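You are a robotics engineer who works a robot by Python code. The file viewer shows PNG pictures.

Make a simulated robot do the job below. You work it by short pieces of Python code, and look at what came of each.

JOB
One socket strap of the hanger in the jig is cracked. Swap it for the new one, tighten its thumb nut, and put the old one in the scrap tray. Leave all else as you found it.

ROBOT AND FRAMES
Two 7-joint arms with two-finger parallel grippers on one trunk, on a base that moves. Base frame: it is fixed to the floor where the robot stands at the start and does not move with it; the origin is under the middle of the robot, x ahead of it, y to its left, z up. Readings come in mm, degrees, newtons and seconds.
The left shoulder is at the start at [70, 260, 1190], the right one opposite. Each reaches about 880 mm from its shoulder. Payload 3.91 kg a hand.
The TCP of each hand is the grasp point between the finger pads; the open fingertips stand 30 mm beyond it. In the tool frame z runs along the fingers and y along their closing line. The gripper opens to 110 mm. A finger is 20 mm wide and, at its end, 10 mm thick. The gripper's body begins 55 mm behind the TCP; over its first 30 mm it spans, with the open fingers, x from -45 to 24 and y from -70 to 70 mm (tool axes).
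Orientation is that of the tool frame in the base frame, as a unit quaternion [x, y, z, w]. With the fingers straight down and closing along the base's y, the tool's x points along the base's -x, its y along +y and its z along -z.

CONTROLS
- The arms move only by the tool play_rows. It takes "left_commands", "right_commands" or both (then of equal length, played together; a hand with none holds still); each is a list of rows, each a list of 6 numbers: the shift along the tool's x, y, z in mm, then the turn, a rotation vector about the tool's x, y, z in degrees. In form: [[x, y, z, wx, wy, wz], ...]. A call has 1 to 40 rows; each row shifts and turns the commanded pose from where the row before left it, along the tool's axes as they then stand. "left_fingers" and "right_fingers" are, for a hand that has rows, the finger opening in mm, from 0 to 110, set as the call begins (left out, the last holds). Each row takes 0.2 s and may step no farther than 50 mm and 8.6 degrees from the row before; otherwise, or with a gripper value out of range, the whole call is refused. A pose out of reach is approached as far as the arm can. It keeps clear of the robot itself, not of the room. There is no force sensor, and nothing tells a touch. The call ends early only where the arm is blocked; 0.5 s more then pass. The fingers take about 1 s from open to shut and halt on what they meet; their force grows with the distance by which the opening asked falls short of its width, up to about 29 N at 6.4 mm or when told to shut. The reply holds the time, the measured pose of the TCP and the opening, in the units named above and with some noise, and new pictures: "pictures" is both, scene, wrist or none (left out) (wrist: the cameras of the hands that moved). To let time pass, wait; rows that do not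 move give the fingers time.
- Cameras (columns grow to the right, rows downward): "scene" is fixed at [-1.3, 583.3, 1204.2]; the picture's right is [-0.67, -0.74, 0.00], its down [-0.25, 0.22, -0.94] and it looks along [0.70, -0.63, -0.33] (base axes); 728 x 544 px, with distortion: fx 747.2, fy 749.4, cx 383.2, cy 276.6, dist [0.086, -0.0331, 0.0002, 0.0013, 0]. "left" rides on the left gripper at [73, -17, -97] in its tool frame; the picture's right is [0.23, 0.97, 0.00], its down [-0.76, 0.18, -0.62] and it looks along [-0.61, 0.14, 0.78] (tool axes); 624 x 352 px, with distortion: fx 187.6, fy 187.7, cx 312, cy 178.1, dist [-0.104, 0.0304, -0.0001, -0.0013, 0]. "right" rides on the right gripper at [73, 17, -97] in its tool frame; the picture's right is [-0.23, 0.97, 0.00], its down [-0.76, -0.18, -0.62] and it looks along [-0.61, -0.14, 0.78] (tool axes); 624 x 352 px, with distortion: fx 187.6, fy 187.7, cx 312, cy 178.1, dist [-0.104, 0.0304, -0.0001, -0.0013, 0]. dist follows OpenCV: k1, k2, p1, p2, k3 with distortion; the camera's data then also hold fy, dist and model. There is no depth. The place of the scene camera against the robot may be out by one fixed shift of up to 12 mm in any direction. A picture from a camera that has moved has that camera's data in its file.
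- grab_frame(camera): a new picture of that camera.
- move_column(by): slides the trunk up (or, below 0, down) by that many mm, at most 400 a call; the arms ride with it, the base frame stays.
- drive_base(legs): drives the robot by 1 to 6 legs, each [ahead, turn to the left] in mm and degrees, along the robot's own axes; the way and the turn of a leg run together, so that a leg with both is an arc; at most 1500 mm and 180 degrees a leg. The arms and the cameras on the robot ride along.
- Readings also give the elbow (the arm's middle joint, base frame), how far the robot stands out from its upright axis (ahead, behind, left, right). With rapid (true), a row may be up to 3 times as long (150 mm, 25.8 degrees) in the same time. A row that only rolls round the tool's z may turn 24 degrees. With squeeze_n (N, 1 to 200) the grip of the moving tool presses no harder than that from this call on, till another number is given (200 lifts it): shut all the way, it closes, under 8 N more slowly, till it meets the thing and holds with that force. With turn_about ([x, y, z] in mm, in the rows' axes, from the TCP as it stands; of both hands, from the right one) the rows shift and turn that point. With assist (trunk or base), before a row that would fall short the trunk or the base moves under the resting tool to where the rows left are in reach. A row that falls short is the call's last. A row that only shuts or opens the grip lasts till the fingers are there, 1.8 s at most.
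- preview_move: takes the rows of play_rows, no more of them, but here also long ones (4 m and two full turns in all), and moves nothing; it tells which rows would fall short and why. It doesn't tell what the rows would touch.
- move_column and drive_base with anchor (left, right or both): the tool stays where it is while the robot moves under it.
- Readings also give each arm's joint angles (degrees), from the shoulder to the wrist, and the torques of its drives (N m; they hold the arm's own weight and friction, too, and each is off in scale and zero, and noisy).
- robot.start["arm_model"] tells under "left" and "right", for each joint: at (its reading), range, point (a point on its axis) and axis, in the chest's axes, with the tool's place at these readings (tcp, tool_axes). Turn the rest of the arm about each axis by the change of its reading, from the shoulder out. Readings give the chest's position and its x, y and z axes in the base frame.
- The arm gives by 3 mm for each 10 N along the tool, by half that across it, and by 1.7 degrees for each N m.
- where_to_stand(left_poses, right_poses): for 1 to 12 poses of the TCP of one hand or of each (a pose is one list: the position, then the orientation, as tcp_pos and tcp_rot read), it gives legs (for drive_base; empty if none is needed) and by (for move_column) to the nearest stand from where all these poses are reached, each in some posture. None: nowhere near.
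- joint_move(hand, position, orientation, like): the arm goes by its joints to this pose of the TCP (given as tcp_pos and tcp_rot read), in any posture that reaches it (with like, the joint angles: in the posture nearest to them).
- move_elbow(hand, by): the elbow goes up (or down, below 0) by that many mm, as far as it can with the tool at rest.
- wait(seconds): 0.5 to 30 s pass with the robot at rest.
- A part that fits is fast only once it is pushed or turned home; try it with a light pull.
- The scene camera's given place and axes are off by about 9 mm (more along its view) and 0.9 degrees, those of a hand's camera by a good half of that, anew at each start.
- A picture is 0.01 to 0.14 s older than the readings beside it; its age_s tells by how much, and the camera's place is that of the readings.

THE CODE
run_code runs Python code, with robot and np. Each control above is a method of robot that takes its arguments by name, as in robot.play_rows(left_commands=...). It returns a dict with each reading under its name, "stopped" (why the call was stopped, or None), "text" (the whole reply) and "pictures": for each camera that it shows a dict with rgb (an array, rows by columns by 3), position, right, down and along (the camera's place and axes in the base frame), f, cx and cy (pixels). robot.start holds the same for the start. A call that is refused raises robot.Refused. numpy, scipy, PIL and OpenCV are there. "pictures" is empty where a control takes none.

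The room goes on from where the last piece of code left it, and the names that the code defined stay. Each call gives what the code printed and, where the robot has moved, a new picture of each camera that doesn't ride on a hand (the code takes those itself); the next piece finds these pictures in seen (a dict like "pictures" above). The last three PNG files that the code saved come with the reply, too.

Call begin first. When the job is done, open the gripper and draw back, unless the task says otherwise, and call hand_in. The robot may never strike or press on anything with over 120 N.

Request:
begin()

```text
The code runs in /workdir/runs/start0.
time: 0.0
left_tcp_pos: [508.0, 376.8, 1103.4]
left_tcp_rot: [0.0, 1.0, 0.0, 0.0]
left_finger_gap: 109.7
left_joint angles: [-35.3, 146.1, 28.8, 103.5, -57.2, 36.3, 146.1]
left_joint torques: [16.93, 6.16, 3.86, -5.41, 0.13, 0.08, -0.02]
left_elbow: [278.6, 458.7, 1443.4]
right_tcp_pos: [313.8, -40.1, 1093.1]
right_tcp_rot: [0.0, 1.0, 0.0, 0.0]
right_finger_gap: 109.8
right_joint angles: [115.1, 5.2, -76.1, 132.4, -83.6, 28.9, -138.0]
right_joint torques: [16.55, 2.25, 6.49, -3.16, -0.03, -0.01, 0.02]
right_elbow: [413.1, -265.3, 1357.9]
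trunk travel left (down, up): [-700.0, 240.0]
robot x, y, heading: [-1.3, 1.1, -0.5]
stands out: [561.0, 284.0, 541.0, 343.0]
chest position: [-0.6, 0.3, 1189.8]
chest axes: [[1.0, 0.0, -0.0002], [0.0, 1.0, -0.0001], [0.0002, 0.0001, 1.0]]
at 0 s; pictures: scene
```

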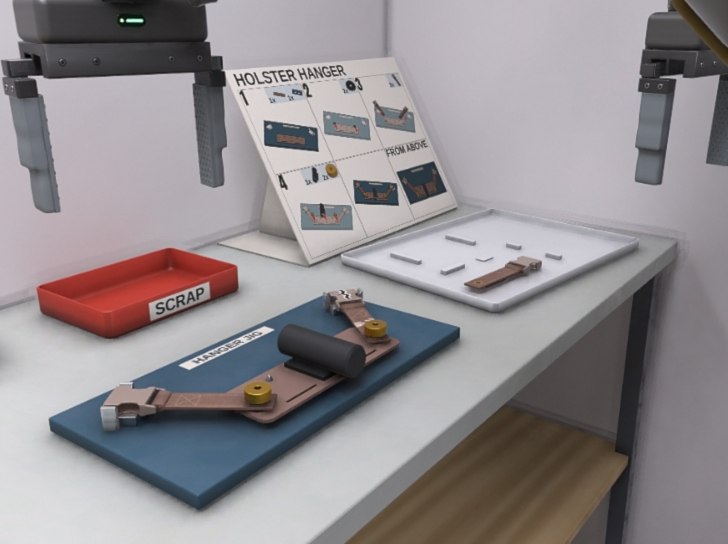

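```python
from PIL import Image
import cv2, json
print(robot.start.keys())
print(robot.start['arm_model'])
def save(p,name,scale=2,crop=None):
    im=Image.fromarray(p['rgb'] if isinstance(p,dict) else p)
    if crop: im=im.crop(crop)
    im=im.resize((int(im.width*scale),int(im.height*scale)),Image.LANCZOS); im.save(name)
L=robot.grab_frame(camera='left'); R=robot.grab_frame(camera='right')
print(L.keys()); print(L['pictures']['left'].keys())
save(L['pictures']['left'],'l.png'); save(R['pictures']['right'],'r.png')
S=robot.start['pictures']['scene']
save(S,'s.png',4,(220,50,470,270))
print({k:v for k,v in S.items() if k!='rgb'})
print({k:v for k,v in L['pictures']['left'].items() if k!='rgb'})
```

```text
dict_keys(['stopped', 'text', 'time', 'left_tcp_pos', 'left_tcp_rot', 'left_finger_gap', 'left_joint angles', 'left_joint torques', 'left_elbow', 'right_tcp_pos', 'right_tcp_rot', 'right_finger_gap', 'right_joint angles', 'right_joint torques', 'right_elbow', 'trunk travel left (down, up)', 'robot x, y, heading', 'stands out', 'chest position', 'chest axes', 'pictures', 'arm_model'])
{'left': {'at': [-35.28, 146.1, 28.84, 103.48, -57.21, 36.31, 146.14], 'range': [[-66.0, 170.0], [-23.0, 147.0], [-147.0, 147.0], [2.0, 144.0], [-84.0, 84.0], [-115.0, 115.0], [-172.0, 172.0]], 'point': [[69.8, 187.6, 0.1], [69.8, 260.0, 0.1], [124.2, 323.3, 77.1], [278.2, 458.6, 247.7], [469.5, 352.0, 164.8], [507.6, 377.6, 102.3], [507.6, 377.6, 47.3]], 'axis': [[0.0, -1.0, -0.0001], [0.8164, 0.0001, -0.5775], [-0.4793, -0.5576, -0.6777], [0.1117, 0.7272, -0.6773], [-0.669, -0.4489, -0.5923], [-0.5572, 0.8304, 0.0], [-0.0001, -0.0001, 1.0]], 'slides': [False, False, False, False, False, False, False], 'tcp': [507.6, 377.6, -87.7], 'tool_axes': [[-1.0, 0.0, -0.0001], [0.0, 1.0, 0.0001],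 [0.0001, 0.0001, -1.0]]}, 'right': {'at': [115.09, 5.19, -76.11, 132.4, -83.65, 28.92, -138.05], 'range': [[-66.0, 170.0], [-23.0, 147.0], [-147.0, 147.0], [2.0, 144.0], [-84.0, 84.0], [-115.0, 115.0], [-172.0, 172.0]], 'point': [[69.8, -188.0, 0.1], [69.8, -260.3, 0.0], [172.2, -270.6, 48.0], [410.4, -264.6, 167.8], [285.6, -66.6, 160.4], [313.5, -41.5, 92.5], [313.5, -41.5, 37.5]], 'axis': [[0.0, -1.0, -0.0001], [0.4243, 0.0001, -0.9055], [0.9018, -0.0905, 0.4225], [-0.4315, -0.2392, 0.8698], [0.6509, 0.585, 0.4838], [-0.6685, 0.7437, 0.0001], [0.0001, 0.0002, -1.0]], 'slides': [False, False, False, False, False, False, False], 'tcp': [313.5, -41.5, -97.5], 'tool_axes': [[-1.0, 0.0, -0.0001], [0.0, 1.0, 0.0002], [0.0001, 0.0002, -1.0]]}}
dict_keys(['stopped', 'text', 'taken', 'pictures'])
dict_keys(['position', 'right', 'down', 'along', 'f', 'cx', 'cy', 'fy', 'dist', 'model', 'age_s', 'rgb'])
{'position': array([  -1.3,  583.3, 1204.2]), 'right': array([-0.6699, -0.7424,  0.    ]), 'down': array([-0.2458,  0.2218, -0.9436]), 'along': array([ 0.7006, -0.6321, -0.331 ]), 'f': 747.2, 'cx': 383.2, 'cy': 276.6, 'fy': 749.4, 'dist': array([ 0.086 , -0.0331,  0.0002,  0.0013,  0.    ]), 'model': 'radial', 'age_s': 0.088}
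{'position': array([ 436. ,  361.2, 1198.3]), 'right': array([-2.281e-01,  9.736e-01, -8.000e-04]), 'down': array([0.7603, 0.1787, 0.6245]), 'along': array([ 0.6083,  0.1419, -0.781 ]), 'f': 187.6, 'cx': 312.0, 'cy': 178.1, 'fy': 187.7, 'dist': array([-1.04e-01,  3.04e-02, -1.00e-04, -1.30e-03,  0.00e+00]), 'model': 'radial', 'age_s': 0.045}
at 0 s; pictures: l.png, r.png, s.png
```

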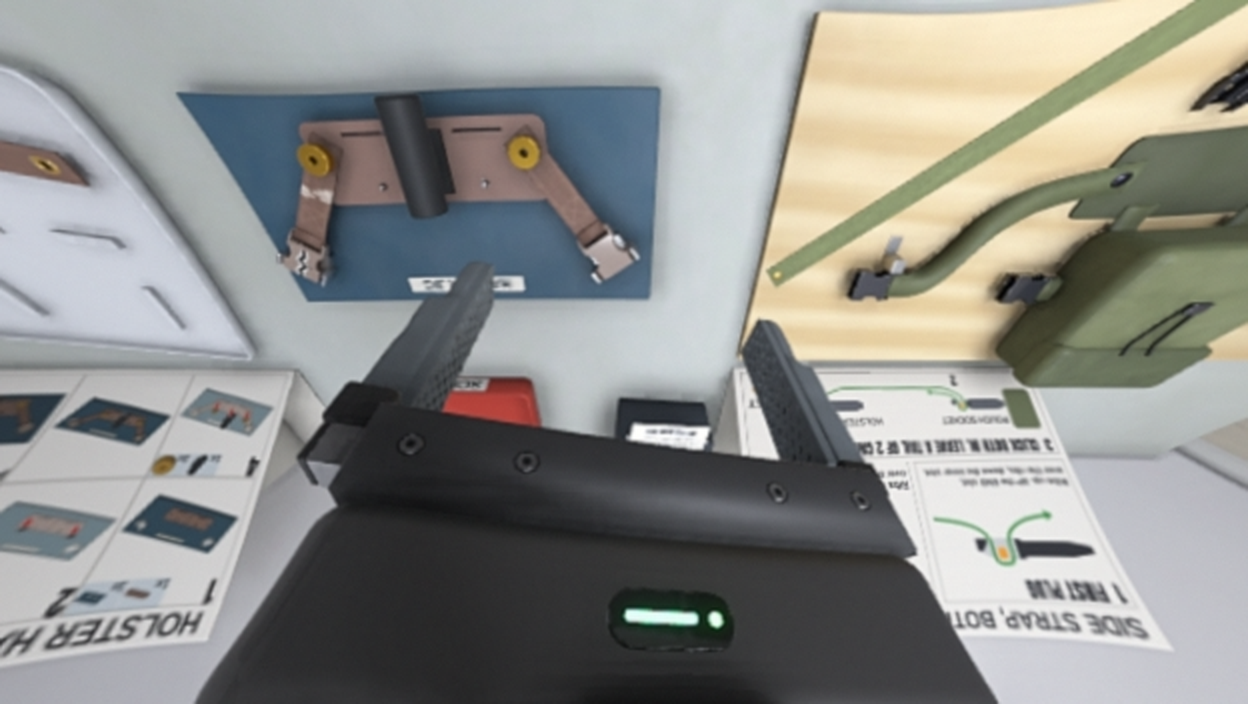

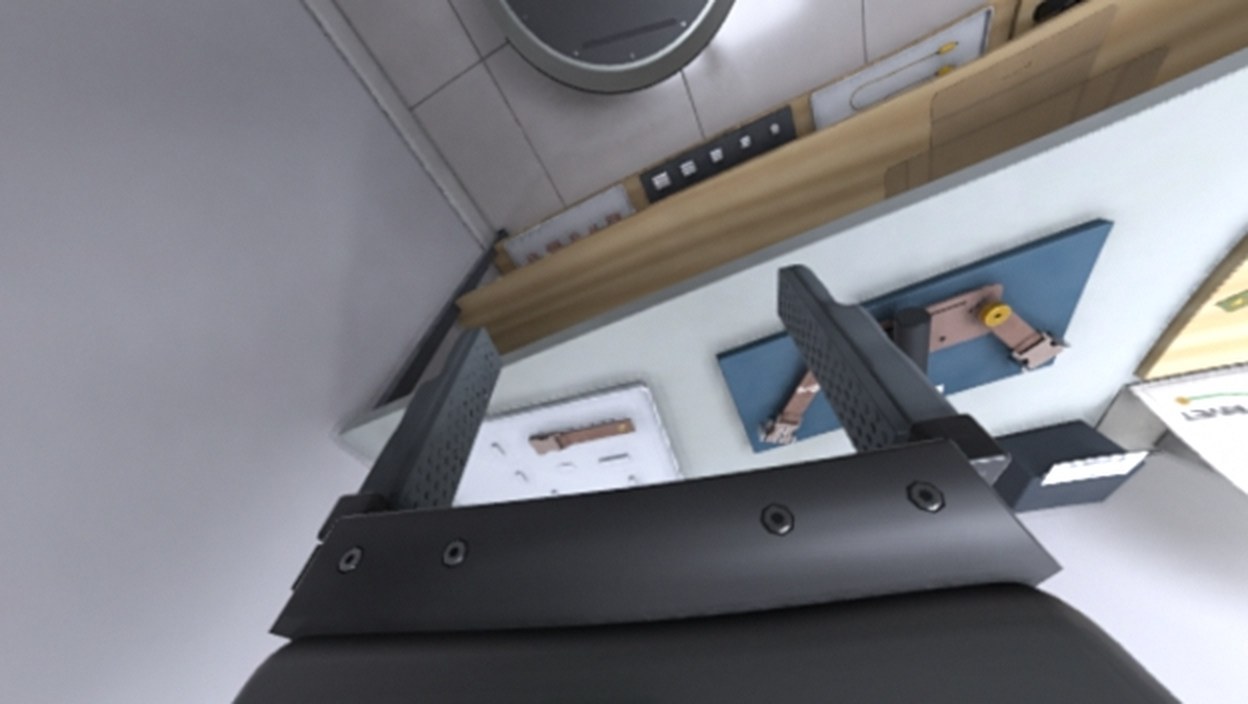

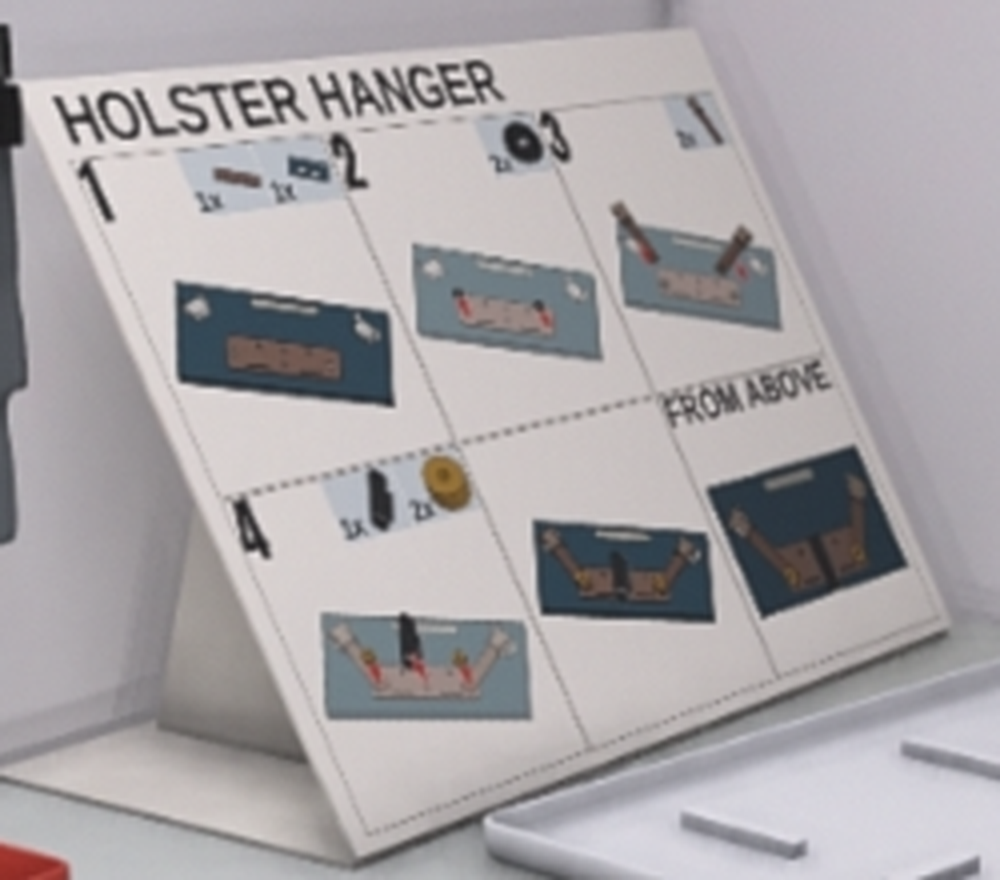

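```python
save(S,'s1.png',4,(230,260,480,420))
save(S,'s2.png',4,(330,190,650,330))
save(S,'s3.png',4,(70,340,320,450))
```

```text
at 0 s; pictures: s1.png, s2.png, s3.png
```

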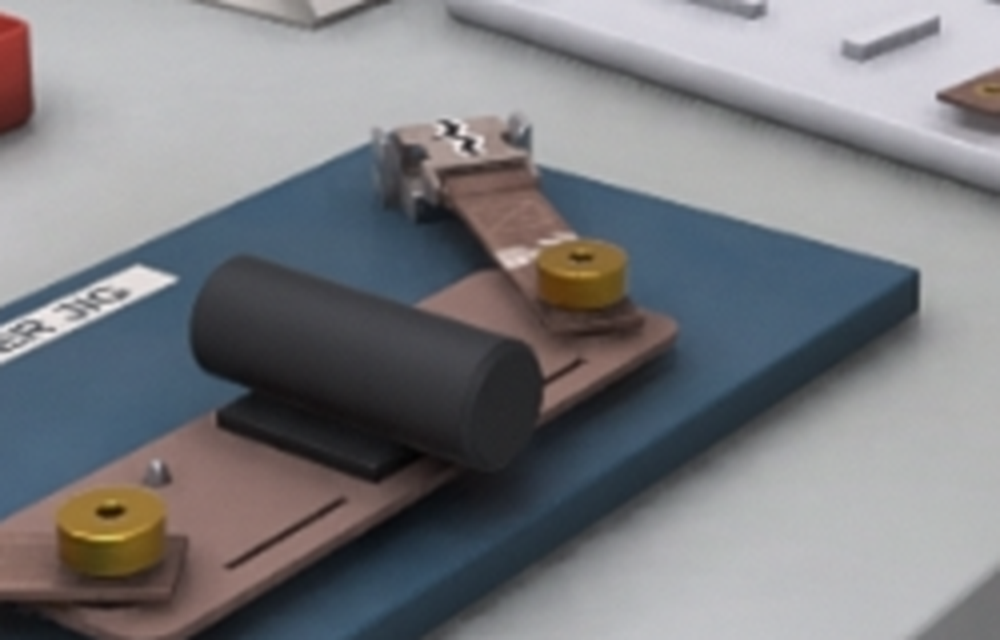

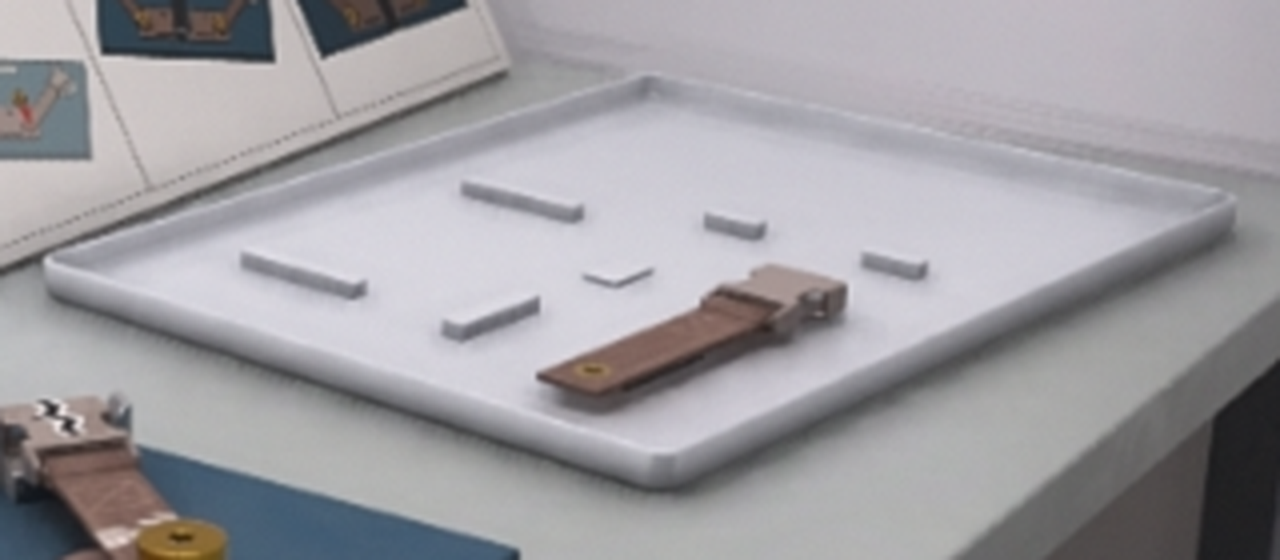

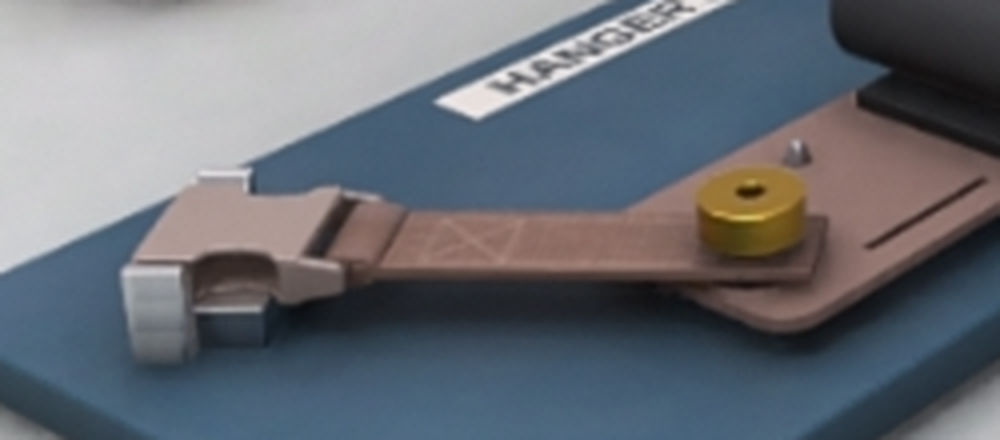

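```python
from scipy.spatial.transform import Rotation as Rot
from scipy.optimize import least_squares
np.set_printoptions(precision=2,suppress=True,linewidth=150)
def K(p): return np.array([[p['f'],0,p['cx']],[0,p['fy'],p['cy']],[0,0,1.]])
def Rc(p): return np.array([p['right'],p['down'],p['along']]).T
def ray(p,u,v):
    x=cv2.undistortPointsIter(np.array([[[u,v]]],float),K(p),np.array(p['dist'],float),None,None,(3,100,1e-9))[0,0]
    d=Rc(p)@np.array([x[0],x[1],1]); return np.array(p['position'],float),d/np.linalg.norm(d)
def onz(p,u,v,z):
    o,d=ray(p,u,v); return o+d*(z-o[2])/d[2]
def proj(p,X):
    X=np.atleast_2d(np.array(X,float)); c=(X-p['position'])@Rc(p)
    uv,_=cv2.projectPoints(c,np.zeros(3),np.zeros(3),K(p),np.array(p['dist'],float)); return uv[:,0,:]
def tri(obs):
    A=np.zeros((3,3));b=np.zeros(3);rs=[]
    for p,u,v in obs:
        o,d=ray(p,u,v);M=np.eye(3)-np.outer(d,d);A+=M;b+=M@o;rs.append((o,M))
    X=np.linalg.solve(A,b); return X,np.array([np.linalg.norm(M@(X-o)) for o,M in rs])
L0=L['pictures']['left'];R0=R['pictures']['right']
print('nutL',tri([(S,257.7,387.7),(L0,262,76),(R0,498,157)]))
print('nutR',tri([(S,375.3,324.5),(L0,157,80)]))
print('jig corner near left',tri([(S,199,496),(L0,329.5,43.5),(R0,556,110)]))
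print('jig corner near right',tri([(S,459.5,327),(L0,88.5,46.5),(R0,358.5,178)]))
print('jig corner far left',tri([(S,49,418),(L0,325,149)]))
print('eyelet new',tri([(S,478,282.7),(L0,22,82),(R0,311.5,213.5)]))
print('buckle old',tri([(S,345,294),(L0,152,131),(R0,390,216)]))
```

```text
nutL (array([495.73, 291.2 , 903.75]), array([10.51, 11.29,  1.71]))
nutR (array([532.24, 128.84, 900.31]), array([13.43, 13.43]))
jig corner near left (array([434.8 , 380.16, 875.55]), array([8.63, 8.74, 0.18]))
jig corner near right (array([516.18,  17.43, 868.73]), array([13.83, 13.35,  1.53]))
jig corner far left (array([600.58, 420.89, 886.96]), array([5.38, 5.38]))
eyelet new (array([ 603.32, -111.24,  867.62]), array([14.46, 13.64,  2.46]))
buckle old (array([633.84,  85.64, 892.24]), array([14.23, 15.48,  1.86]))
at 0 s; pictures: none, as the robot has not moved
```

```python
import pickle
last=dict(robot.start)
def upd(r):
    global last
    if 'left_tcp_pos' in r: last=r
    if r.get('stopped'): print('STOPPED:',r['stopped'])
    return r
def pose(h): return np.array(last[h+'_tcp_pos'],float),Rot.from_quat(last[h+'_tcp_rot'])
RD=Rot.from_quat([0,1,0,0])
def down(yaw,pitch=0,roll=0):
    # yaw about base z; pitch about tool y; roll about tool x
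    return Rot.from_euler('z',yaw,degrees=True)*RD*Rot.from_euler('y',pitch,degrees=True)*Rot.from_euler('x',roll,degrees=True)
def yawof(Rr):
    m=Rr.as_matrix(); return np.degrees(np.arctan2(-m[0,1],m[1,1]))
cmd={h:(pose(h)[0],RD) for h in('left','right')}
def mkrows(p0,R0_,p1,R1,step=30,astep=7,n=None):
    rv=(R0_.inv()*R1).as_rotvec()
    if n is None: n=max(1,int(np.ceil(max(np.linalg.norm(p1-p0)/step,np.degrees(np.linalg.norm(rv))/astep))))
    rows=[];Rk=R0_
    for i in range(n):
        rows.append(list(Rk.inv().apply((p1-p0)/n))+list(np.degrees(rv/n)))
        Rk=Rk*Rot.from_rotvec(rv/n)
    return [[float(x) for x in r] for r in rows]
def stat(h):
    p,Rr=pose(h); z=Rr.as_matrix()[:,2]
    print(h,'t',last['time'],'p',p,'yaw %.1f'%yawof(Rr),'zax',z.round(3),'gap',last[h+'_finger_gap'],'q',last[h+'_joint angles'])
def play(h,rows,fingers=None,**kw):
    for i in range(0,len(rows),40):
        a={h+'_commands':rows[i:i+40]}
        if fingers is not None: a[h+'_fingers']=fingers
        r=upd(robot.play_rows(**a,**kw))
        if r.get('stopped'): break
    return r
def goto(h,p,Rr=None,fingers=None,step=30,astep=7,quiet=False,**kw):
    p0,R0_=cmd[h]; p=np.array(p,float)
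    if Rr is None: Rr=R0_
    r=play(h,mkrows(p0,R0_,p,Rr,step,astep),fingers,**kw)
    if r.get('stopped'): cmd[h]=pose(h); print(r['text'])
    else: cmd[h]=(p,Rr)
    if not quiet: stat(h)
    return r
shots={}
def snap(h,name,scale=2,crop=None,show=True):
    p=robot.grab_frame(camera=h)['pictures'][h]
    if h!='scene': p['tcp']=pose(h); p['gap']=last[h+'_finger_gap']
    p['cam']=h; shots[name]=p
    if show: save(p,name+'.png',scale,crop)
    return p
r=goto('left',[490,200,1050],down(0))
print(r['text'])
snap('left','a1')
```

```text
left t 1.8 p [ 494.7  233.4 1058. ] yaw -0.0 zax [ 0.  0. -1.] gap 109.7 q [-63.1, 147.1, 75.7, 110.0, -83.1, 21.2, 165.6]
time: 1.8
left_tcp_pos: [494.7, 233.4, 1058.0]
left_tcp_rot: [0.0, 1.0, 0.001, 0.0]
left_finger_gap: 109.7
left_joint angles: [-63.1, 147.1, 75.7, 110.0, -83.1, 21.2, 165.6]
left_joint torques: [19.66, 0.49, 5.27, -3.44, 0.18, 0.15, -0.05]
left_elbow: [369.4, 440.3, 1334.6]
left hand out of reach, approached as far as the arm can: row 6 (row 6: joint 2, 5 at its end (1 is at the shoulder); short by 9.0 mm and 0.0 degrees)
right_tcp_pos: [313.5, -40.2, 1093.0]
right_tcp_rot: [0.0, 1.0, 0.0, 0.0]
right_finger_gap: 109.8
right_joint angles: [115.0, 5.1, -76.2, 132.4, -83.6, 28.8, -138.1]
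right_joint torques: [16.57, 2.33, 6.58, -2.89, 0.07, 0.02, 0.03]
right_elbow: [413.1, -265.3, 1357.9]
left joints allow a turn about the tool's z of: [330.0, 0.0]
trunk travel left (down, up): [-700.0, 240.0]
robot x, y, heading: [-1.3, 1.1, -0.5]
stands out: [540.0, 284.0, 511.0, 343.0]
chest position: [0.2, -0.2, 1189.9]
chest axes: [[1.0, 0.0001, 0.0003], [-0.0001, 1.0, 0.0002], [-0.0003, -0.0002, 1.0]]
at 2 s; pictures: scene, a1.png
```

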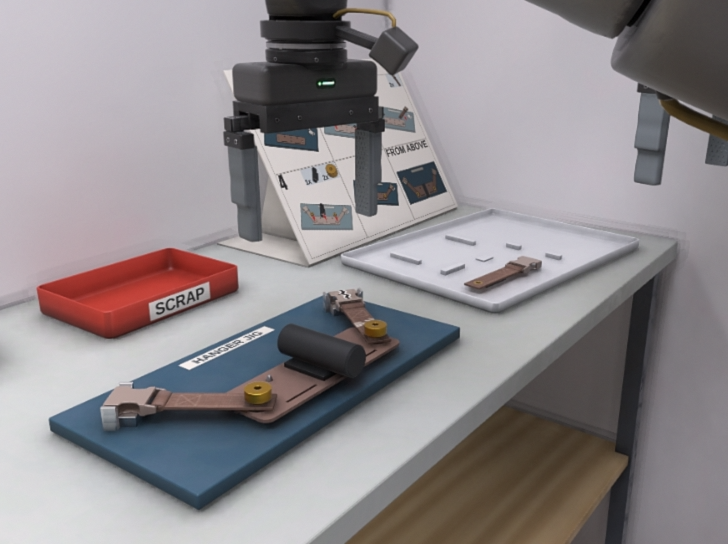

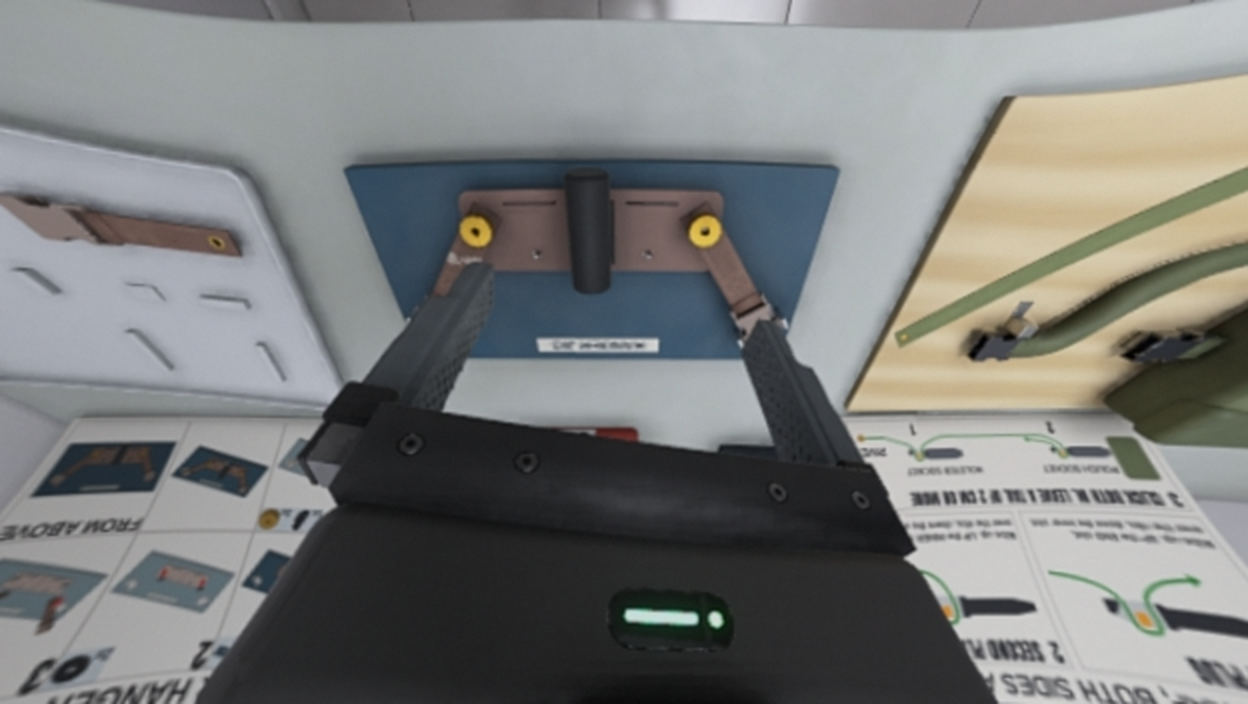

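```python
AM=robot.start['arm_model']
def fk(h,q,full=False):
    m=AM[h]; Rr=np.eye(3); t=np.zeros(3); pts=[]
    for i in range(7):
        a=np.array(m['axis'][i]);p=np.array(m['point'][i])
        pts.append(Rr@p+t)
        Ri=Rot.from_rotvec(a/np.linalg.norm(a)*np.radians(q[i]-m['at'][i])).as_matrix()
        t=t+Rr@(p-Ri@p); Rr=Rr@Ri
    P=Rr@np.array(m['tcp'])+t; T=Rr@np.array(m['tool_axes']).T
    return (P,T,np.array(pts)) if full else (P,T)
def chest():
    return np.array(last['chest position']),np.array(last['chest axes']).T
c,CA=chest()
P,T=fk('left',last['left_joint angles']);print(CA@P+c,last['left_tcp_pos'])
def iks(h,p,Rr,c=None,CA=None,n=40,seed=0):
    if c is None: c,CA=chest()
    if CA is None: CA=np.eye(3)
    pc=CA.T@(np.array(p)-c); Tc=CA.T@Rr.as_matrix(); rg=np.array(AM[h]['range']); rs=np.random.RandomState(seed); out=[]
    mid=rg.mean(1);half=(rg[:,1]-rg[:,0])/2
    def f(q):
        P,T=fk(h,q); return np.r_[P-pc,300*Rot.from_matrix(Tc.T@T).as_rotvec(),1.0*((q-mid)/half)[:6]**3]
    for k in range(n):
        s=least_squares(f,rs.uniform(rg[:,0],rg[:,1]),bounds=(rg[:,0],rg[:,1]),max_nfev=60)
        if np.linalg.norm(s.fun[:6])<1:
            if not any(np.abs(s.x-o).max()<15 for o in out): out.append(s.x)
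    return out
import time
t0=time.time()
for h,p in(('left',[532,129,900]),('right',[532,129,900]),('right',[610,-150,870]),('right',[740,250,900])):
    print(h,p)
    for q in iks(h,p,down(0),n=10):
        rg=np.array(AM[h]['range'])
        print('  ',q.round(0),'margin',np.minimum(q-rg[:,0],rg[:,1]-q)[:6].min().round(0),'elbow',(fk(h,q,True)[2][3]+c).round(0))
print(time.time()-t0)
a1=shots['a1']
for nm,u,v in(('scrap FL',110,337),('scrap FR',238,290),('scrap BL',40,310),('sheet L',309,265),('sheet R',458,207),('tbl corner',677,240)):
    print(nm,onz(S,u,v,872))
```

```text
[ 494.15  234.19 1057.31] [494.7, 233.4, 1058.0]
left [532, 129, 900]
right [532, 129, 900]
right [610, -150, 870]
right [740, 250, 900]
4.433144569396973
scrap FL [753.91 300.7  872.  ]
scrap FR [787.68 120.81 872.  ]
scrap BL [884.61 327.91 872.  ]
sheet L [808.09  -6.6  872.  ]
sheet R [ 894.23 -408.22  872.  ]
tbl corner [ 525.4  -499.68  872.  ]
at 2 s; pictures: none, as the robot has not moved
```

```python
def P7(p,Rr): return [float(x) for x in p]+[float(x) for x in Rr.as_quat()]
for h,p in(('left',[532,129,900]),('right',[532,129,900]),('right',[610,-150,870]),('right',[800,220,900]),('left',[800,220,900])):
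    r=robot.where_to_stand(**{h+'_poses':[P7(p,down(0))]}); print(h,p,r['text'])
for dz in (0,100,200,-100,-200):
  for h,p in(('left',[532,129,900]),('right',[532,129,900]),('right',[610,-150,870])):
    print(dz,h,p)
    for q in iks(h,p,down(0),c=c+[0,0,dz],n=6):
        rg=np.array(AM[h]['range'])
        print('  ',q.round(0),'margin',np.minimum(q-rg[:,0],rg[:,1]-q)[:6].min().round(0),'elbow',(fk(h,q,True)[2][3]+c).round(0))
```

```text
left [532, 129, 900] legs: []
by: 0.0
right [532, 129, 900] legs: [[0.0, 15.0]]
by: 0.0
right [610, -150, 870] legs: []
by: -100.0
right [800, 220, 900] legs: [[0.0, 45.0], [106.1, 0.0], [0.0, 15.0]]
by: 0.0
left [800, 220, 900] legs: [[0.0, -26.6], [167.7, 0.0], [0.0, 11.6]]
by: 0.0
0 left [532, 129, 900]
0 right [532, 129, 900]
0 right [610, -150, 870]
100 left [532, 129, 900]
100 right [532, 129, 900]
100 right [610, -150, 870]
200 left [532, 129, 900]
200 right [532, 129, 900]
200 right [610, -150, 870]
-100 left [532, 129, 900]
-100 right [532, 129, 900]
-100 right [610, -150, 870]
-200 left [532, 129, 900]
-200 right [532, 129, 900]
-200 right [610, -150, 870]
at 2 s; pictures: scene
```

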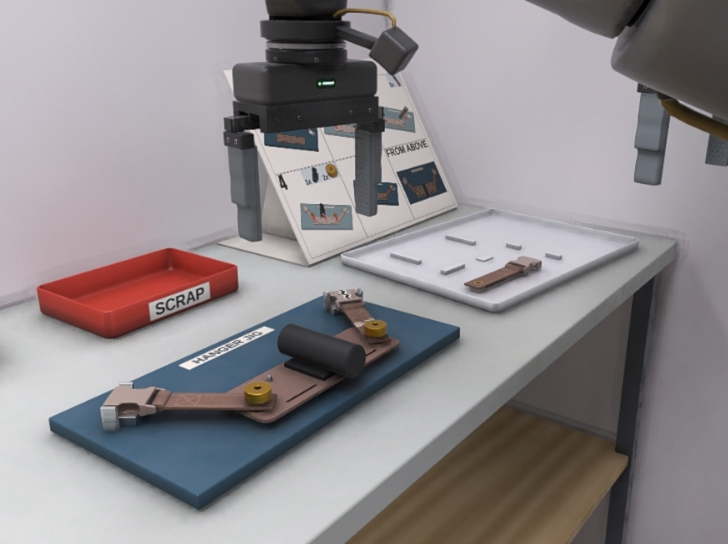

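```python
print(fk('left',last['left_joint angles'])[1]); print(down(0).as_matrix())
def ik1(h,pc,Tc,q0,w=0.02,it=150):
    m=AM[h]; rg=np.array(m['range']); q=np.array(q0,float); mid=rg.mean(1);half=(rg[:,1]-rg[:,0])/2
    AX=np.array(m['axis']);AX=AX/np.linalg.norm(AX,axis=1)[:,None];PT=np.array(m['point']);at=np.array(m['at'])
    for k in range(it):
        Rs=Rot.from_rotvec(AX*np.radians(q-at)[:,None]).as_matrix()
        Rr=np.eye(3);t=np.zeros(3);ax=[];pt=[]
        for i in range(7):
            ax.append(Rr@AX[i]);pt.append(Rr@PT[i]+t); t=t+Rr@(PT[i]-Rs[i]@PT[i]);Rr=Rr@Rs[i]
        P=Rr@np.array(m['tcp'])+t;T=Rr@np.array(m['tool_axes']).T;ax=np.array(ax);pt=np.array(pt)
        J=np.vstack([np.cross(ax,P-pt).T,300*ax.T])*np.pi/180
        e=np.r_[pc-P,300*Rot.from_matrix(Tc@T.T).as_rotvec()]
        Jp=J.T@np.linalg.inv(J@J.T+0.05*np.eye(6))
        g=-((q-mid)/half)**5*10; g[6]=0
        dq=Jp@e+(np.eye(7)-Jp@J)@g*(1 if k<it-20 else 0)
        dq*=min(1,15/np.abs(dq).max())
        q=q+dq; q[6]=(q[6]+180)%360-180; q[:6]=np.clip(q[:6],rg[:6,0],rg[:6,1])
    return q,np.linalg.norm(e),pt
def iks(h,p,Rr,c=None,CA=None,n=12,seed=0):
    if c is None: c,CA=chest()
    if CA is None: CA=np.eye(3)
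    pc=CA.T@(np.array(p)-c); Tc=CA.T@Rr.as_matrix(); rg=np.array(AM[h]['range']); rs=np.random.RandomState(seed); out=[]
    for k in range(n):
        q,e,pt=ik1(h,pc,Tc,rs.uniform(rg[:,0],rg[:,1]),it=100)
        if e<1.5 and not any(np.abs(q-o[0]).max()<15 for o in out): out.append((q,np.minimum(q-rg[:,0],rg[:,1]-q)[:6].min(),CA@pt[3]+c))
    return sorted(out,key=lambda o:-o[1])
def showik(*a,**k):
    for q,m,e in iks(*a,**k): print('   ',q.round(0),'margin %.0f'%m,'elbow',e.round(0))
for dz in (0,-100,-200):
  for h,p in(('left',[532,129,900]),('right',[532,129,900]),('right',[610,-150,870])):
    print(dz,h,p); showik(h,p,down(0),c=c+[0,0,dz])
```

```text
[[-1. -0.  0.]
 [-0.  1.  0.]
 [-0.  0. -1.]]
[[-1.  0.  0.]
 [ 0.  1.  0.]
 [ 0.  0. -1.]]
0 left [532, 129, 900]
    [ 101.   15. -115.   95.  -67.    9.  170.] margin 17 elbow [ 438.  329. 1251.]
0 right [532, 129, 900]
0 right [610, -150, 870]
    [  95.   11. -115.   70.  -69.   13.  150.] margin 15 elbow [ 446. -306. 1210.]
-100 left [532, 129, 900]
    [ 115.   15. -116.   98.  -67.   21.  172.] margin 17 elbow [ 414.  329. 1235.]
-100 right [532, 129, 900]
-100 right [610, -150, 870]
    [ 108.   11. -119.   75.  -70.   24.  154.] margin 14 elbow [ 433. -306. 1193.]
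-200 left [532, 129, 900]
    [ 127.   13. -118.   95.  -68.   35.  169.] margin 16 elbow [ 376.  319. 1206.]
-200 right [532, 129, 900]
-200 right [610, -150, 870]
    [ 120.    8. -124.   74.  -71.   37.  153.] margin 13 elbow [ 405. -291. 1165.]
at 2 s; pictures: none, as the robot has not moved
```

```python
cmd['left']=(pose('left')[0],RD)
def goto(h,p,Rr=None,fingers=None,step=30,astep=7,quiet=False,**kw):
    p0,R0_=cmd[h]; p=np.array(p,float)
    if Rr is None: Rr=R0_
    r=play(h,mkrows(p0,R0_,p,Rr,step,astep),fingers,**kw)
    pm,Rm=pose(h)
    if r.get('stopped') or 'out of reach' in r['text'] or 'short by' in r['text']:
        cmd[h]=(pm,Rm); print('!!',[l for l in r['text'].split('\n') if 'short' in l or 'reach' in l or 'block' in l or 'stop' in l])
    else:
        cmd[h]=(p,Rr)
        if np.linalg.norm(pm-p)>2.5: print('dev',pm-p)
    if not quiet: stat(h)
    return r
def jmove(h,p,Rr,like=None):
    kw={} if like is None else {'like':[float(x) for x in like]}
    r=upd(robot.joint_move(hand=h,position=[float(x) for x in p],orientation=[float(x) for x in Rr.as_quat()],**kw))
    cmd[h]=(np.array(p,float),Rr); stat(h); return r
for yaw in (0,-30,30): print(yaw); showik('left',[520,280,1100],down(yaw))
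print('table edge',onz(a1,312,13,860),onz(a1,150,11,860),onz(a1,480,14,860))
```

```text
0
    [ 131.   32. -123.  102.  -74.   31.  155.] margin 10 elbow [ 334.  439. 1396.]
-30
    [ 131.   32. -123.  102.  -74.   31.  125.] margin 10 elbow [ 334.  439. 1396.]
30
    [ 131.   32. -123.  102.  -74.   31. -175.] margin 10 elbow [ 334.  439. 1396.]
table edge [397.05 212.19 860.  ] [437.95  16.73 860.  ] [346.85 415.88 860.  ]
at 2 s; pictures: none, as the robot has not moved
```

```python
goto('left',[495,300,1110],down(0))
r=jmove('left',[500,280,1110],down(-10),like=[131,32,-123,102,-74,31,145])
print(r['text'])
snap('left','a2')
```

```text
dev [-0.4  2.4 -1.1]
left t 3.0 p [ 494.6  302.4 1108.9] yaw -0.1 zax [-0. -0. -1.] gap 109.7 q [-45.9, 143.2, 56.9, 108.0, -75.3, 31.1, 155.1]
Traceback (most recent call last):
  File "code9", line 3, in <module>
    r=jmove('left',[500,280,1110],down(-10),like=[131,32,-123,102,-74,31,145])
  File "code8", line 17, in jmove
    r=upd(robot.joint_move(hand=h,position=[float(x) for x in p],orientation=[float(x) for x in Rr.as_quat()],**kw))
          ~~~~~~~~~~~~~~~~^^^^^^^^^^^^^^^^^^^^^^^^^^^^^^^^^^^^^^^^^^^^^^^^^^^^^^^^^^^^^^^^^^^^^^^^^^^^^^^^^^^^^^^^^
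Refused: it found no way there; nothing moved
at 3 s; pictures: scene
```

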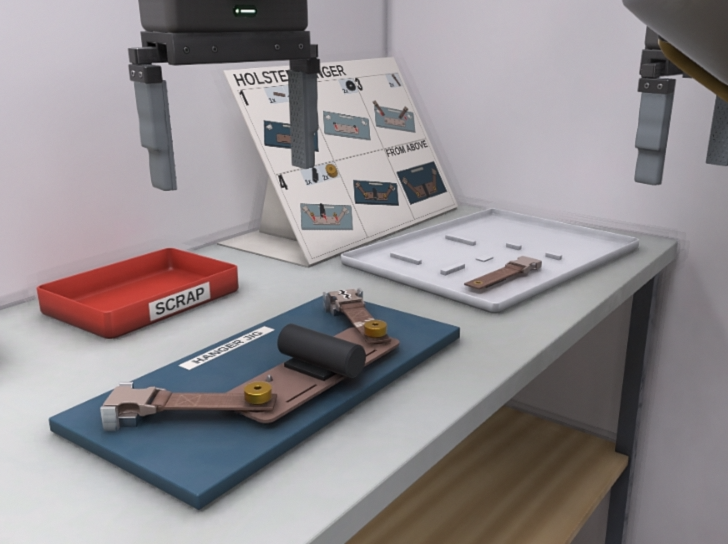

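```python
qa=np.array(last['left_joint angles']);qb=np.array([131,32,-123,102,-74,31,145.])
c,CA=chest()
for s in np.linspace(0,1,9):
    q=qa+(qb-qa)*s;P,T,pts=fk('left',q,True)
    print(q.round(0),(P+c).round(0),T[:,2].round(2),'elbow',(pts[3]+c).round(0))
snap('left','a2')
```

```text
[-46. 143.  57. 108. -75.  31. 155.] [ 495.  302. 1110.] [ 0. -0. -1.] elbow [ 312.  466. 1400.]
[-24. 129.  34. 107. -75.  31. 154.] [ 461.  453. 1153.] [ 0.13 -0.02 -0.99] elbow [ 197.  542. 1412.]
[ -2. 115.  12. 106. -75.  31. 153.] [ 405.  540. 1129.] [ 0.21 -0.16 -0.96] elbow [ 106.  599. 1357.]
[ 20. 102. -11. 106. -75.  31. 151.] [ 385.  545. 1062.] [ 0.25 -0.38 -0.89] elbow [  75.  632. 1266.]
[ 43.  88. -33. 105. -75.  31. 150.] [ 411.  482. 1004.] [ 0.2  -0.59 -0.78] elbow [ 112.  637. 1184.]
[ 65.  74. -56. 104. -74.  31. 149.] [453. 384. 987.] [ 0.06 -0.69 -0.72] elbow [ 197.  616. 1150.]
[ 87.  60. -78. 104. -74.  31. 148.] [ 483.  297. 1003.] [-0.09 -0.62 -0.78] elbow [ 288.  572. 1184.]
[ 109.   46. -101.  103.  -74.   31.  146.] [ 502.  257. 1038.] [-0.12 -0.37 -0.92] elbow [ 343.  511. 1277.]
[ 131.   32. -123.  102.  -74.   31.  145.] [ 523.  280. 1103.] [ 0.01 -0.   -1.  ] elbow [ 335.  438. 1397.]
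at 3 s; pictures: a2.png
```

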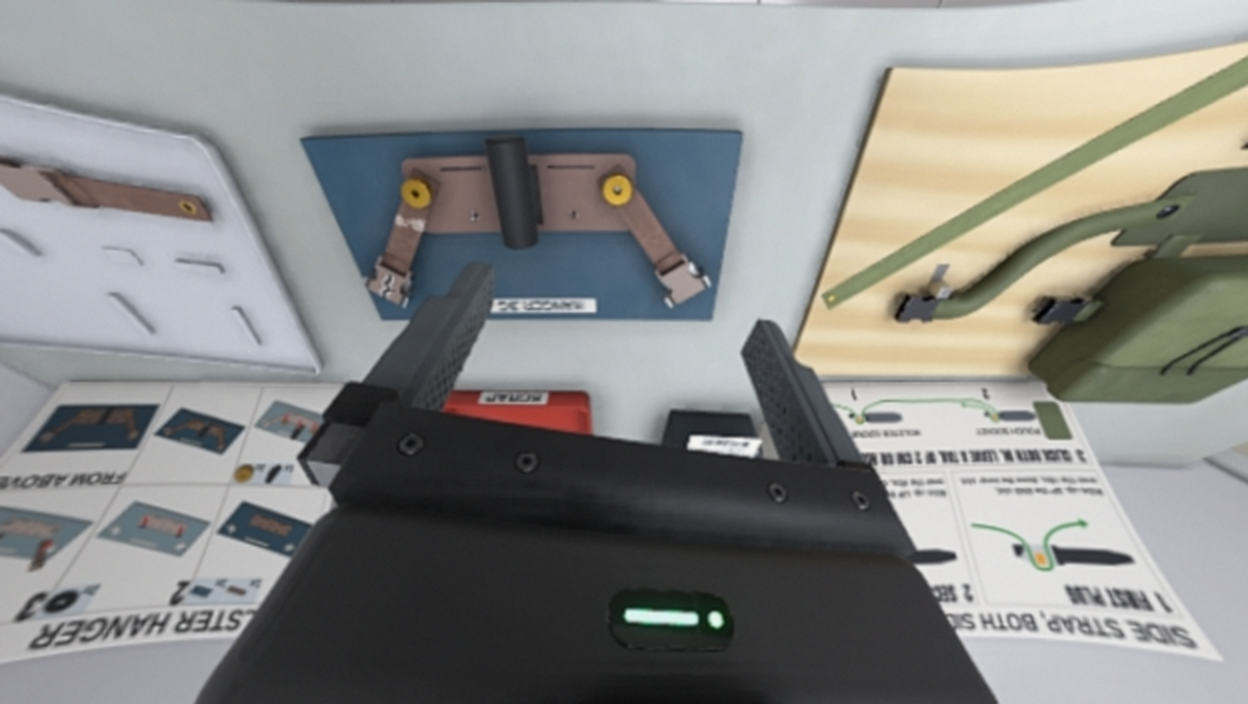

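```python
def column(by,**k):
    r=upd(robot.move_column(by=by,**k))
    if 'anchor' not in k:
        for h in cmd: cmd[h]=(cmd[h][0]+[0,0,by],cmd[h][1])
    return r
column(150); print(last['chest position'])
c,CA=chest()
for s in (0.3,0.62,1.0):
    q=qa+(qb-qa)*s;P,T=fk('left',q)
    try: jmove('left',CA@P+c,Rot.from_matrix(CA@T),like=q)
    except robot.Refused as e: print(s,e); break
print(last['text'])
```

```text
[0.2, 0.7, 1340.4]
left t 7.8 p [ 389.1  551.6 1253.8] yaw 38.6 zax [ 0.23 -0.25 -0.94] gap 109.7 q [7.3, 109.3, 3.4, 106.1, -75.7, 30.8, 152.0]
left t 10.3 p [ 451.2  389.3 1136.1] yaw 30.4 zax [ 0.07 -0.68 -0.73] gap 109.7 q [64.3, 74.4, -55.6, 104.4, -74.0, 30.9, 149.2]
left t 12.9 p [ 522.5  280.4 1252.4] yaw -9.4 zax [-0. -0. -1.] gap 109.7 q [130.8, 32.1, -122.9, 101.7, -74.2, 31.2, 144.7]
time: 12.9
left_tcp_pos: [522.5, 280.4, 1252.4]
left_tcp_rot: [0.082, 0.997, -0.002, 0.0]
left_finger_gap: 109.7
left_joint angles: [130.8, 32.1, -122.9, 101.7, -74.2, 31.2, 144.7]
left_joint torques: [19.46, -5.23, 4.52, -4.8, 0.05, 0.15, -0.04]
left_elbow: [333.1, 440.5, 1547.7]
right_tcp_pos: [314.5, -41.5, 1242.4]
right_tcp_rot: [0.0, 1.0, 0.0, 0.0]
right_finger_gap: 109.8
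right_joint angles: [115.0, 5.2, -76.1, 132.4, -83.7, 28.8, -138.1]
right_joint torques: [16.74, 2.74, 6.38, -3.53, -0.02, 0.09, -0.07]
right_elbow: [410.3, -264.8, 1507.5]
trunk travel left (down, up): [-850.0, 90.0]
robot x, y, heading: [-1.3, 1.1, -0.5]
stands out: [574.0, 284.0, 519.0, 343.0]
chest position: [0.8, -0.6, 1340.8]
chest axes: [[1.0, 0.0001, -0.0003], [-0.0001, 1.0, -0.0001], [0.0003, 0.0001, 1.0]]
at 13 s; pictures: scene
```

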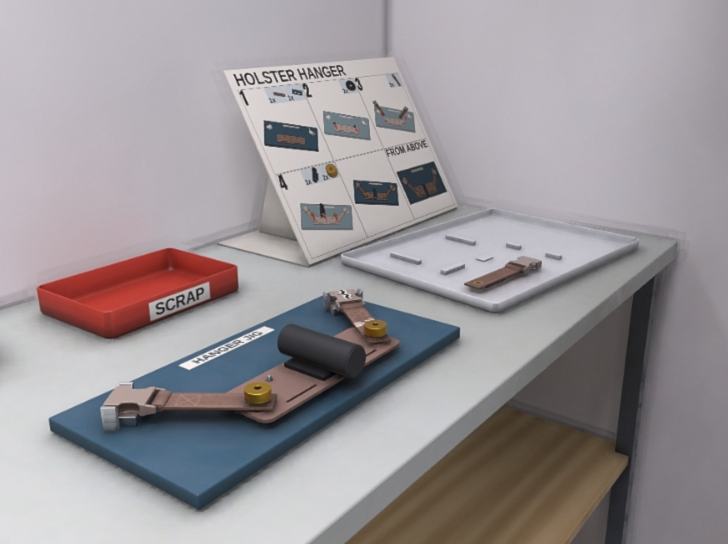

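```python
t0=time.time()
rgL=np.array(AM['left']['range'])
for zrel in (-200,-300):
    print('z rel',zrel,' (left arm; columns y = -100..600 step 70)')
    for x in range(350,801,75):
        row=[]
        for y in range(-100,601,70):
            q,e,pt=ik1('left',np.array([x,y,zrel]),RD.as_matrix(),[105,15,-115,85,-67,15,170],it=50)
            row.append('%3.0f'%np.minimum(q-rgL[:,0],rgL[:,1]-q)[:6].min() if e<1.5 else '  .')
        print(x,' '.join(row))
print(time.time()-t0)
```

```text
z rel -200  (left arm; columns y = -100..600 step 70)
350   6  16  15   7   1   .   .   3   .   .   .
425   7  18  20  19  17  14  10   6   1   0   .
500   5  16  19  18  16  14  11   8   5   3   1
575   .  11  16  16  15  13  11   9   7   5   3
650   .   .  11  13  12  11  10   8   6   .   .
725   .   .   .   .   .   .   .   .   .   .   .
800   .   .   .   .   .   .   .   .   .   .   .
z rel -300  (left arm; columns y = -100..600 step 70)
350   4  13  19  11   5   3   4   8   4   2   1
425   6  16  19  18  17  15  12  10   8   6   5
500   5  16  18  18  16  15  13  12  10   9   8
575   .  11  16  16  16  15  14  12  11  10   9
650   .   .  10  13  14  13  13  12  11   1   .
725   .   .   .   .   .   .   .   .   .   .   .
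800   .   .   .   .   .   .   .   .   .   .   .
3.870175838470459
at 13 s; pictures: none, as the robot has not moved
```

```python
r=upd(robot.drive_base(legs=[[0,13.3],[60,0]]))
print(r['text'])
for h in cmd: cmd[h]=pose(h)
```

```text
time: 15.4
left_tcp_pos: [505.5, 410.0, 1249.8]
left_tcp_rot: [-0.035, 0.999, -0.001, -0.001]
left_finger_gap: 109.7
left_joint angles: [130.7, 32.1, -122.7, 101.9, -74.3, 30.9, 144.9]
left_joint torques: [20.11, -5.2, 5.0, -4.46, -0.02, 0.21, -0.05]
left_elbow: [281.0, 519.8, 1546.9]
right_tcp_pos: [377.5, 47.6, 1240.5]
right_tcp_rot: [-0.117, 0.993, 0.0, -0.003]
right_finger_gap: 109.8
right_joint angles: [114.9, 5.2, -76.2, 132.3, -83.7, 28.9, -138.1]
right_joint torques: [17.34, 2.77, 6.94, -2.72, 0.14, 0.1, -0.07]
right_elbow: [520.0, -145.8, 1506.4]
trunk travel left (down, up): [-851.0, 89.0]
robot x, y, heading: [59.9, 12.3, 13.5]
stands out: [577.0, 284.0, 520.0, 343.0]
chest position: [63.7, 15.5, 1340.6]
chest axes: [[0.9725, 0.2328, -0.0036], [-0.2328, 0.9725, -0.0002], [0.0034, 0.001, 1.0]]
at 15 s; pictures: scene
```

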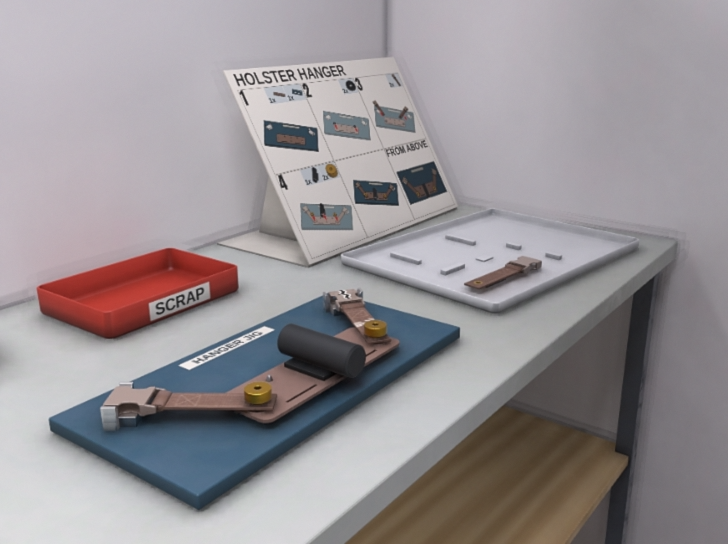

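```python
upd(robot.wait(seconds=1.5)); print(last['chest position'],last['chest axes'])
for h in cmd: cmd[h]=pose(h); stat(h)
def spin(h,deg,step=20,dz=0,**kw):
    # yaw about base z by deg (positive = CCW from above) with fingers down; dz up
    n=max(1,int(np.ceil(abs(deg)/step)))
    rows=[[0,0,-dz/n,0,0,-deg/n]]*n
    r=play(h,rows,**kw)
    p,Rr=cmd[h]
    if r.get('stopped') or 'short by' in r['text']: print('!!',r['text']); cmd[h]=pose(h)
    else: cmd[h]=(p+Rr.apply([0,0,-dz]),Rr*Rot.from_euler('z',-deg,degrees=True))
    return r
goto('right',[470,-30,1240],down(60))
spin('right',220); stat('right')
goto('right',[560,-130,1240],down(-77))
column(-180)
for h in cmd: stat(h)
snap('right','b1');snap('left','a3')
```

```text
[57.7, 14.6, 1340.8] [[0.9724, 0.2331, 0.0004], [-0.2331, 0.9724, 0.0], [-0.0004, 0.0, 1.0]]
left t 16.9 p [ 499.4  408.7 1252.3] yaw 4.1 zax [ 0.  0. -1.] gap 109.7 q [130.7, 32.2, -122.7, 102.0, -74.3, 30.8, 145.0]
right t 16.9 p [ 373.7   46.3 1242.5] yaw 13.6 zax [ 0.  0. -1.] gap 109.8 q [115.0, 5.1, -76.1, 132.4, -83.7, 28.8, -138.0]
!! ['right hand out of reach, approached as far as the arm can: row 4 (row 4: joint 7 at its end (1 is at the shoulder); short by 9.0 mm and 3.0 degrees)']
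right t 18.1 p [ 421.3    9.8 1240.2] yaw 36.6 zax [-0.  0. -1.] gap 109.8 q [122.9, 15.1, -90.8, 131.9, -73.2, 28.6, -172.3]
!! time: 18.4
left_tcp_pos: [500.4, 409.3, 1251.9]
left_tcp_rot: [-0.036, 0.999, -0.001, 0.002]
left_finger_gap: 109.7
left_joint angles: [130.7, 32.2, -122.7, 102.0, -74.2, 30.8, 145.0]
left_joint torques: [19.43, -5.39, 4.82, -4.62, 0.09, 0.09, -0.03]
left_elbow: [280.5, 520.3, 1547.2]
right_tcp_pos: [421.5, 9.9, 1240.9]
right_tcp_rot: [-0.313, 0.95, 0.0, -0.001]
right_finger_gap: 109.8
right_joint angles: [122.9, 15.0, -90.7, 131.9, -73.2, 28.6, -172.1]
right_joint torques: [16.49, 0.83, 6.37, -3.25, -0.13, 0.03, 0.11]
right_elbow: [505.6, -217.0, 1542.3]
right hand out of reach, approached as far as the arm can: row 1 (row 1: joint 7 at its end (1 is at the shoulder); short by 0.0 mm and 20.0 degrees)
right joints allow a turn about the tool's z of: [340.0, 0.0]
trunk travel left (down, up): [-851.0, 89.0]
robot x, y, heading: [55.8, 15.7, 13.5]
stands out: [573.0, 284.0, 520.0, 395.0]
chest position: [59.3, 14.9, 1340.8]
chest axes: [[0.9724, 0.2331, -0.0003], [-0.2331, 0.9724, -0.0004], [0.0002, 0.0005, 1.0]]
right t 18.4 p [ 421.5    9.9 1240.9] yaw 36.5 zax [-0. -0. -1.] gap 109.8 q [122.9, 15.0, -90.7, 131.9, -73.2, 28.6, -172.1]
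dev [ 1.9 -0.9  1.7]
right t 22.2 p [ 561.9 -130.9 1241.7] yaw -76.9 zax [-0. -0. -1.] gap 109.8 q [132.1, 35.6, -118.0, 119.0, -72.2, 28.5, -100.0]
left t 25.0 p [ 499.9  408.8 1072.8] yaw 4.1 zax [ 0.  0. -1.] gap 109.7 q [130.6, 32.3, -122.6, 102.1, -74.3, 30.7, 145.0]
right t 25.0 p [ 560.9 -129.5 1062.2] yaw -76.8 zax [-0. -0. -1.] gap 109.8 q [132.7, 35.3, -119.0, 119.3, -71.2, 28.5, -99.7]
at 25 s; pictures: scene, b1.png, a3.png
```

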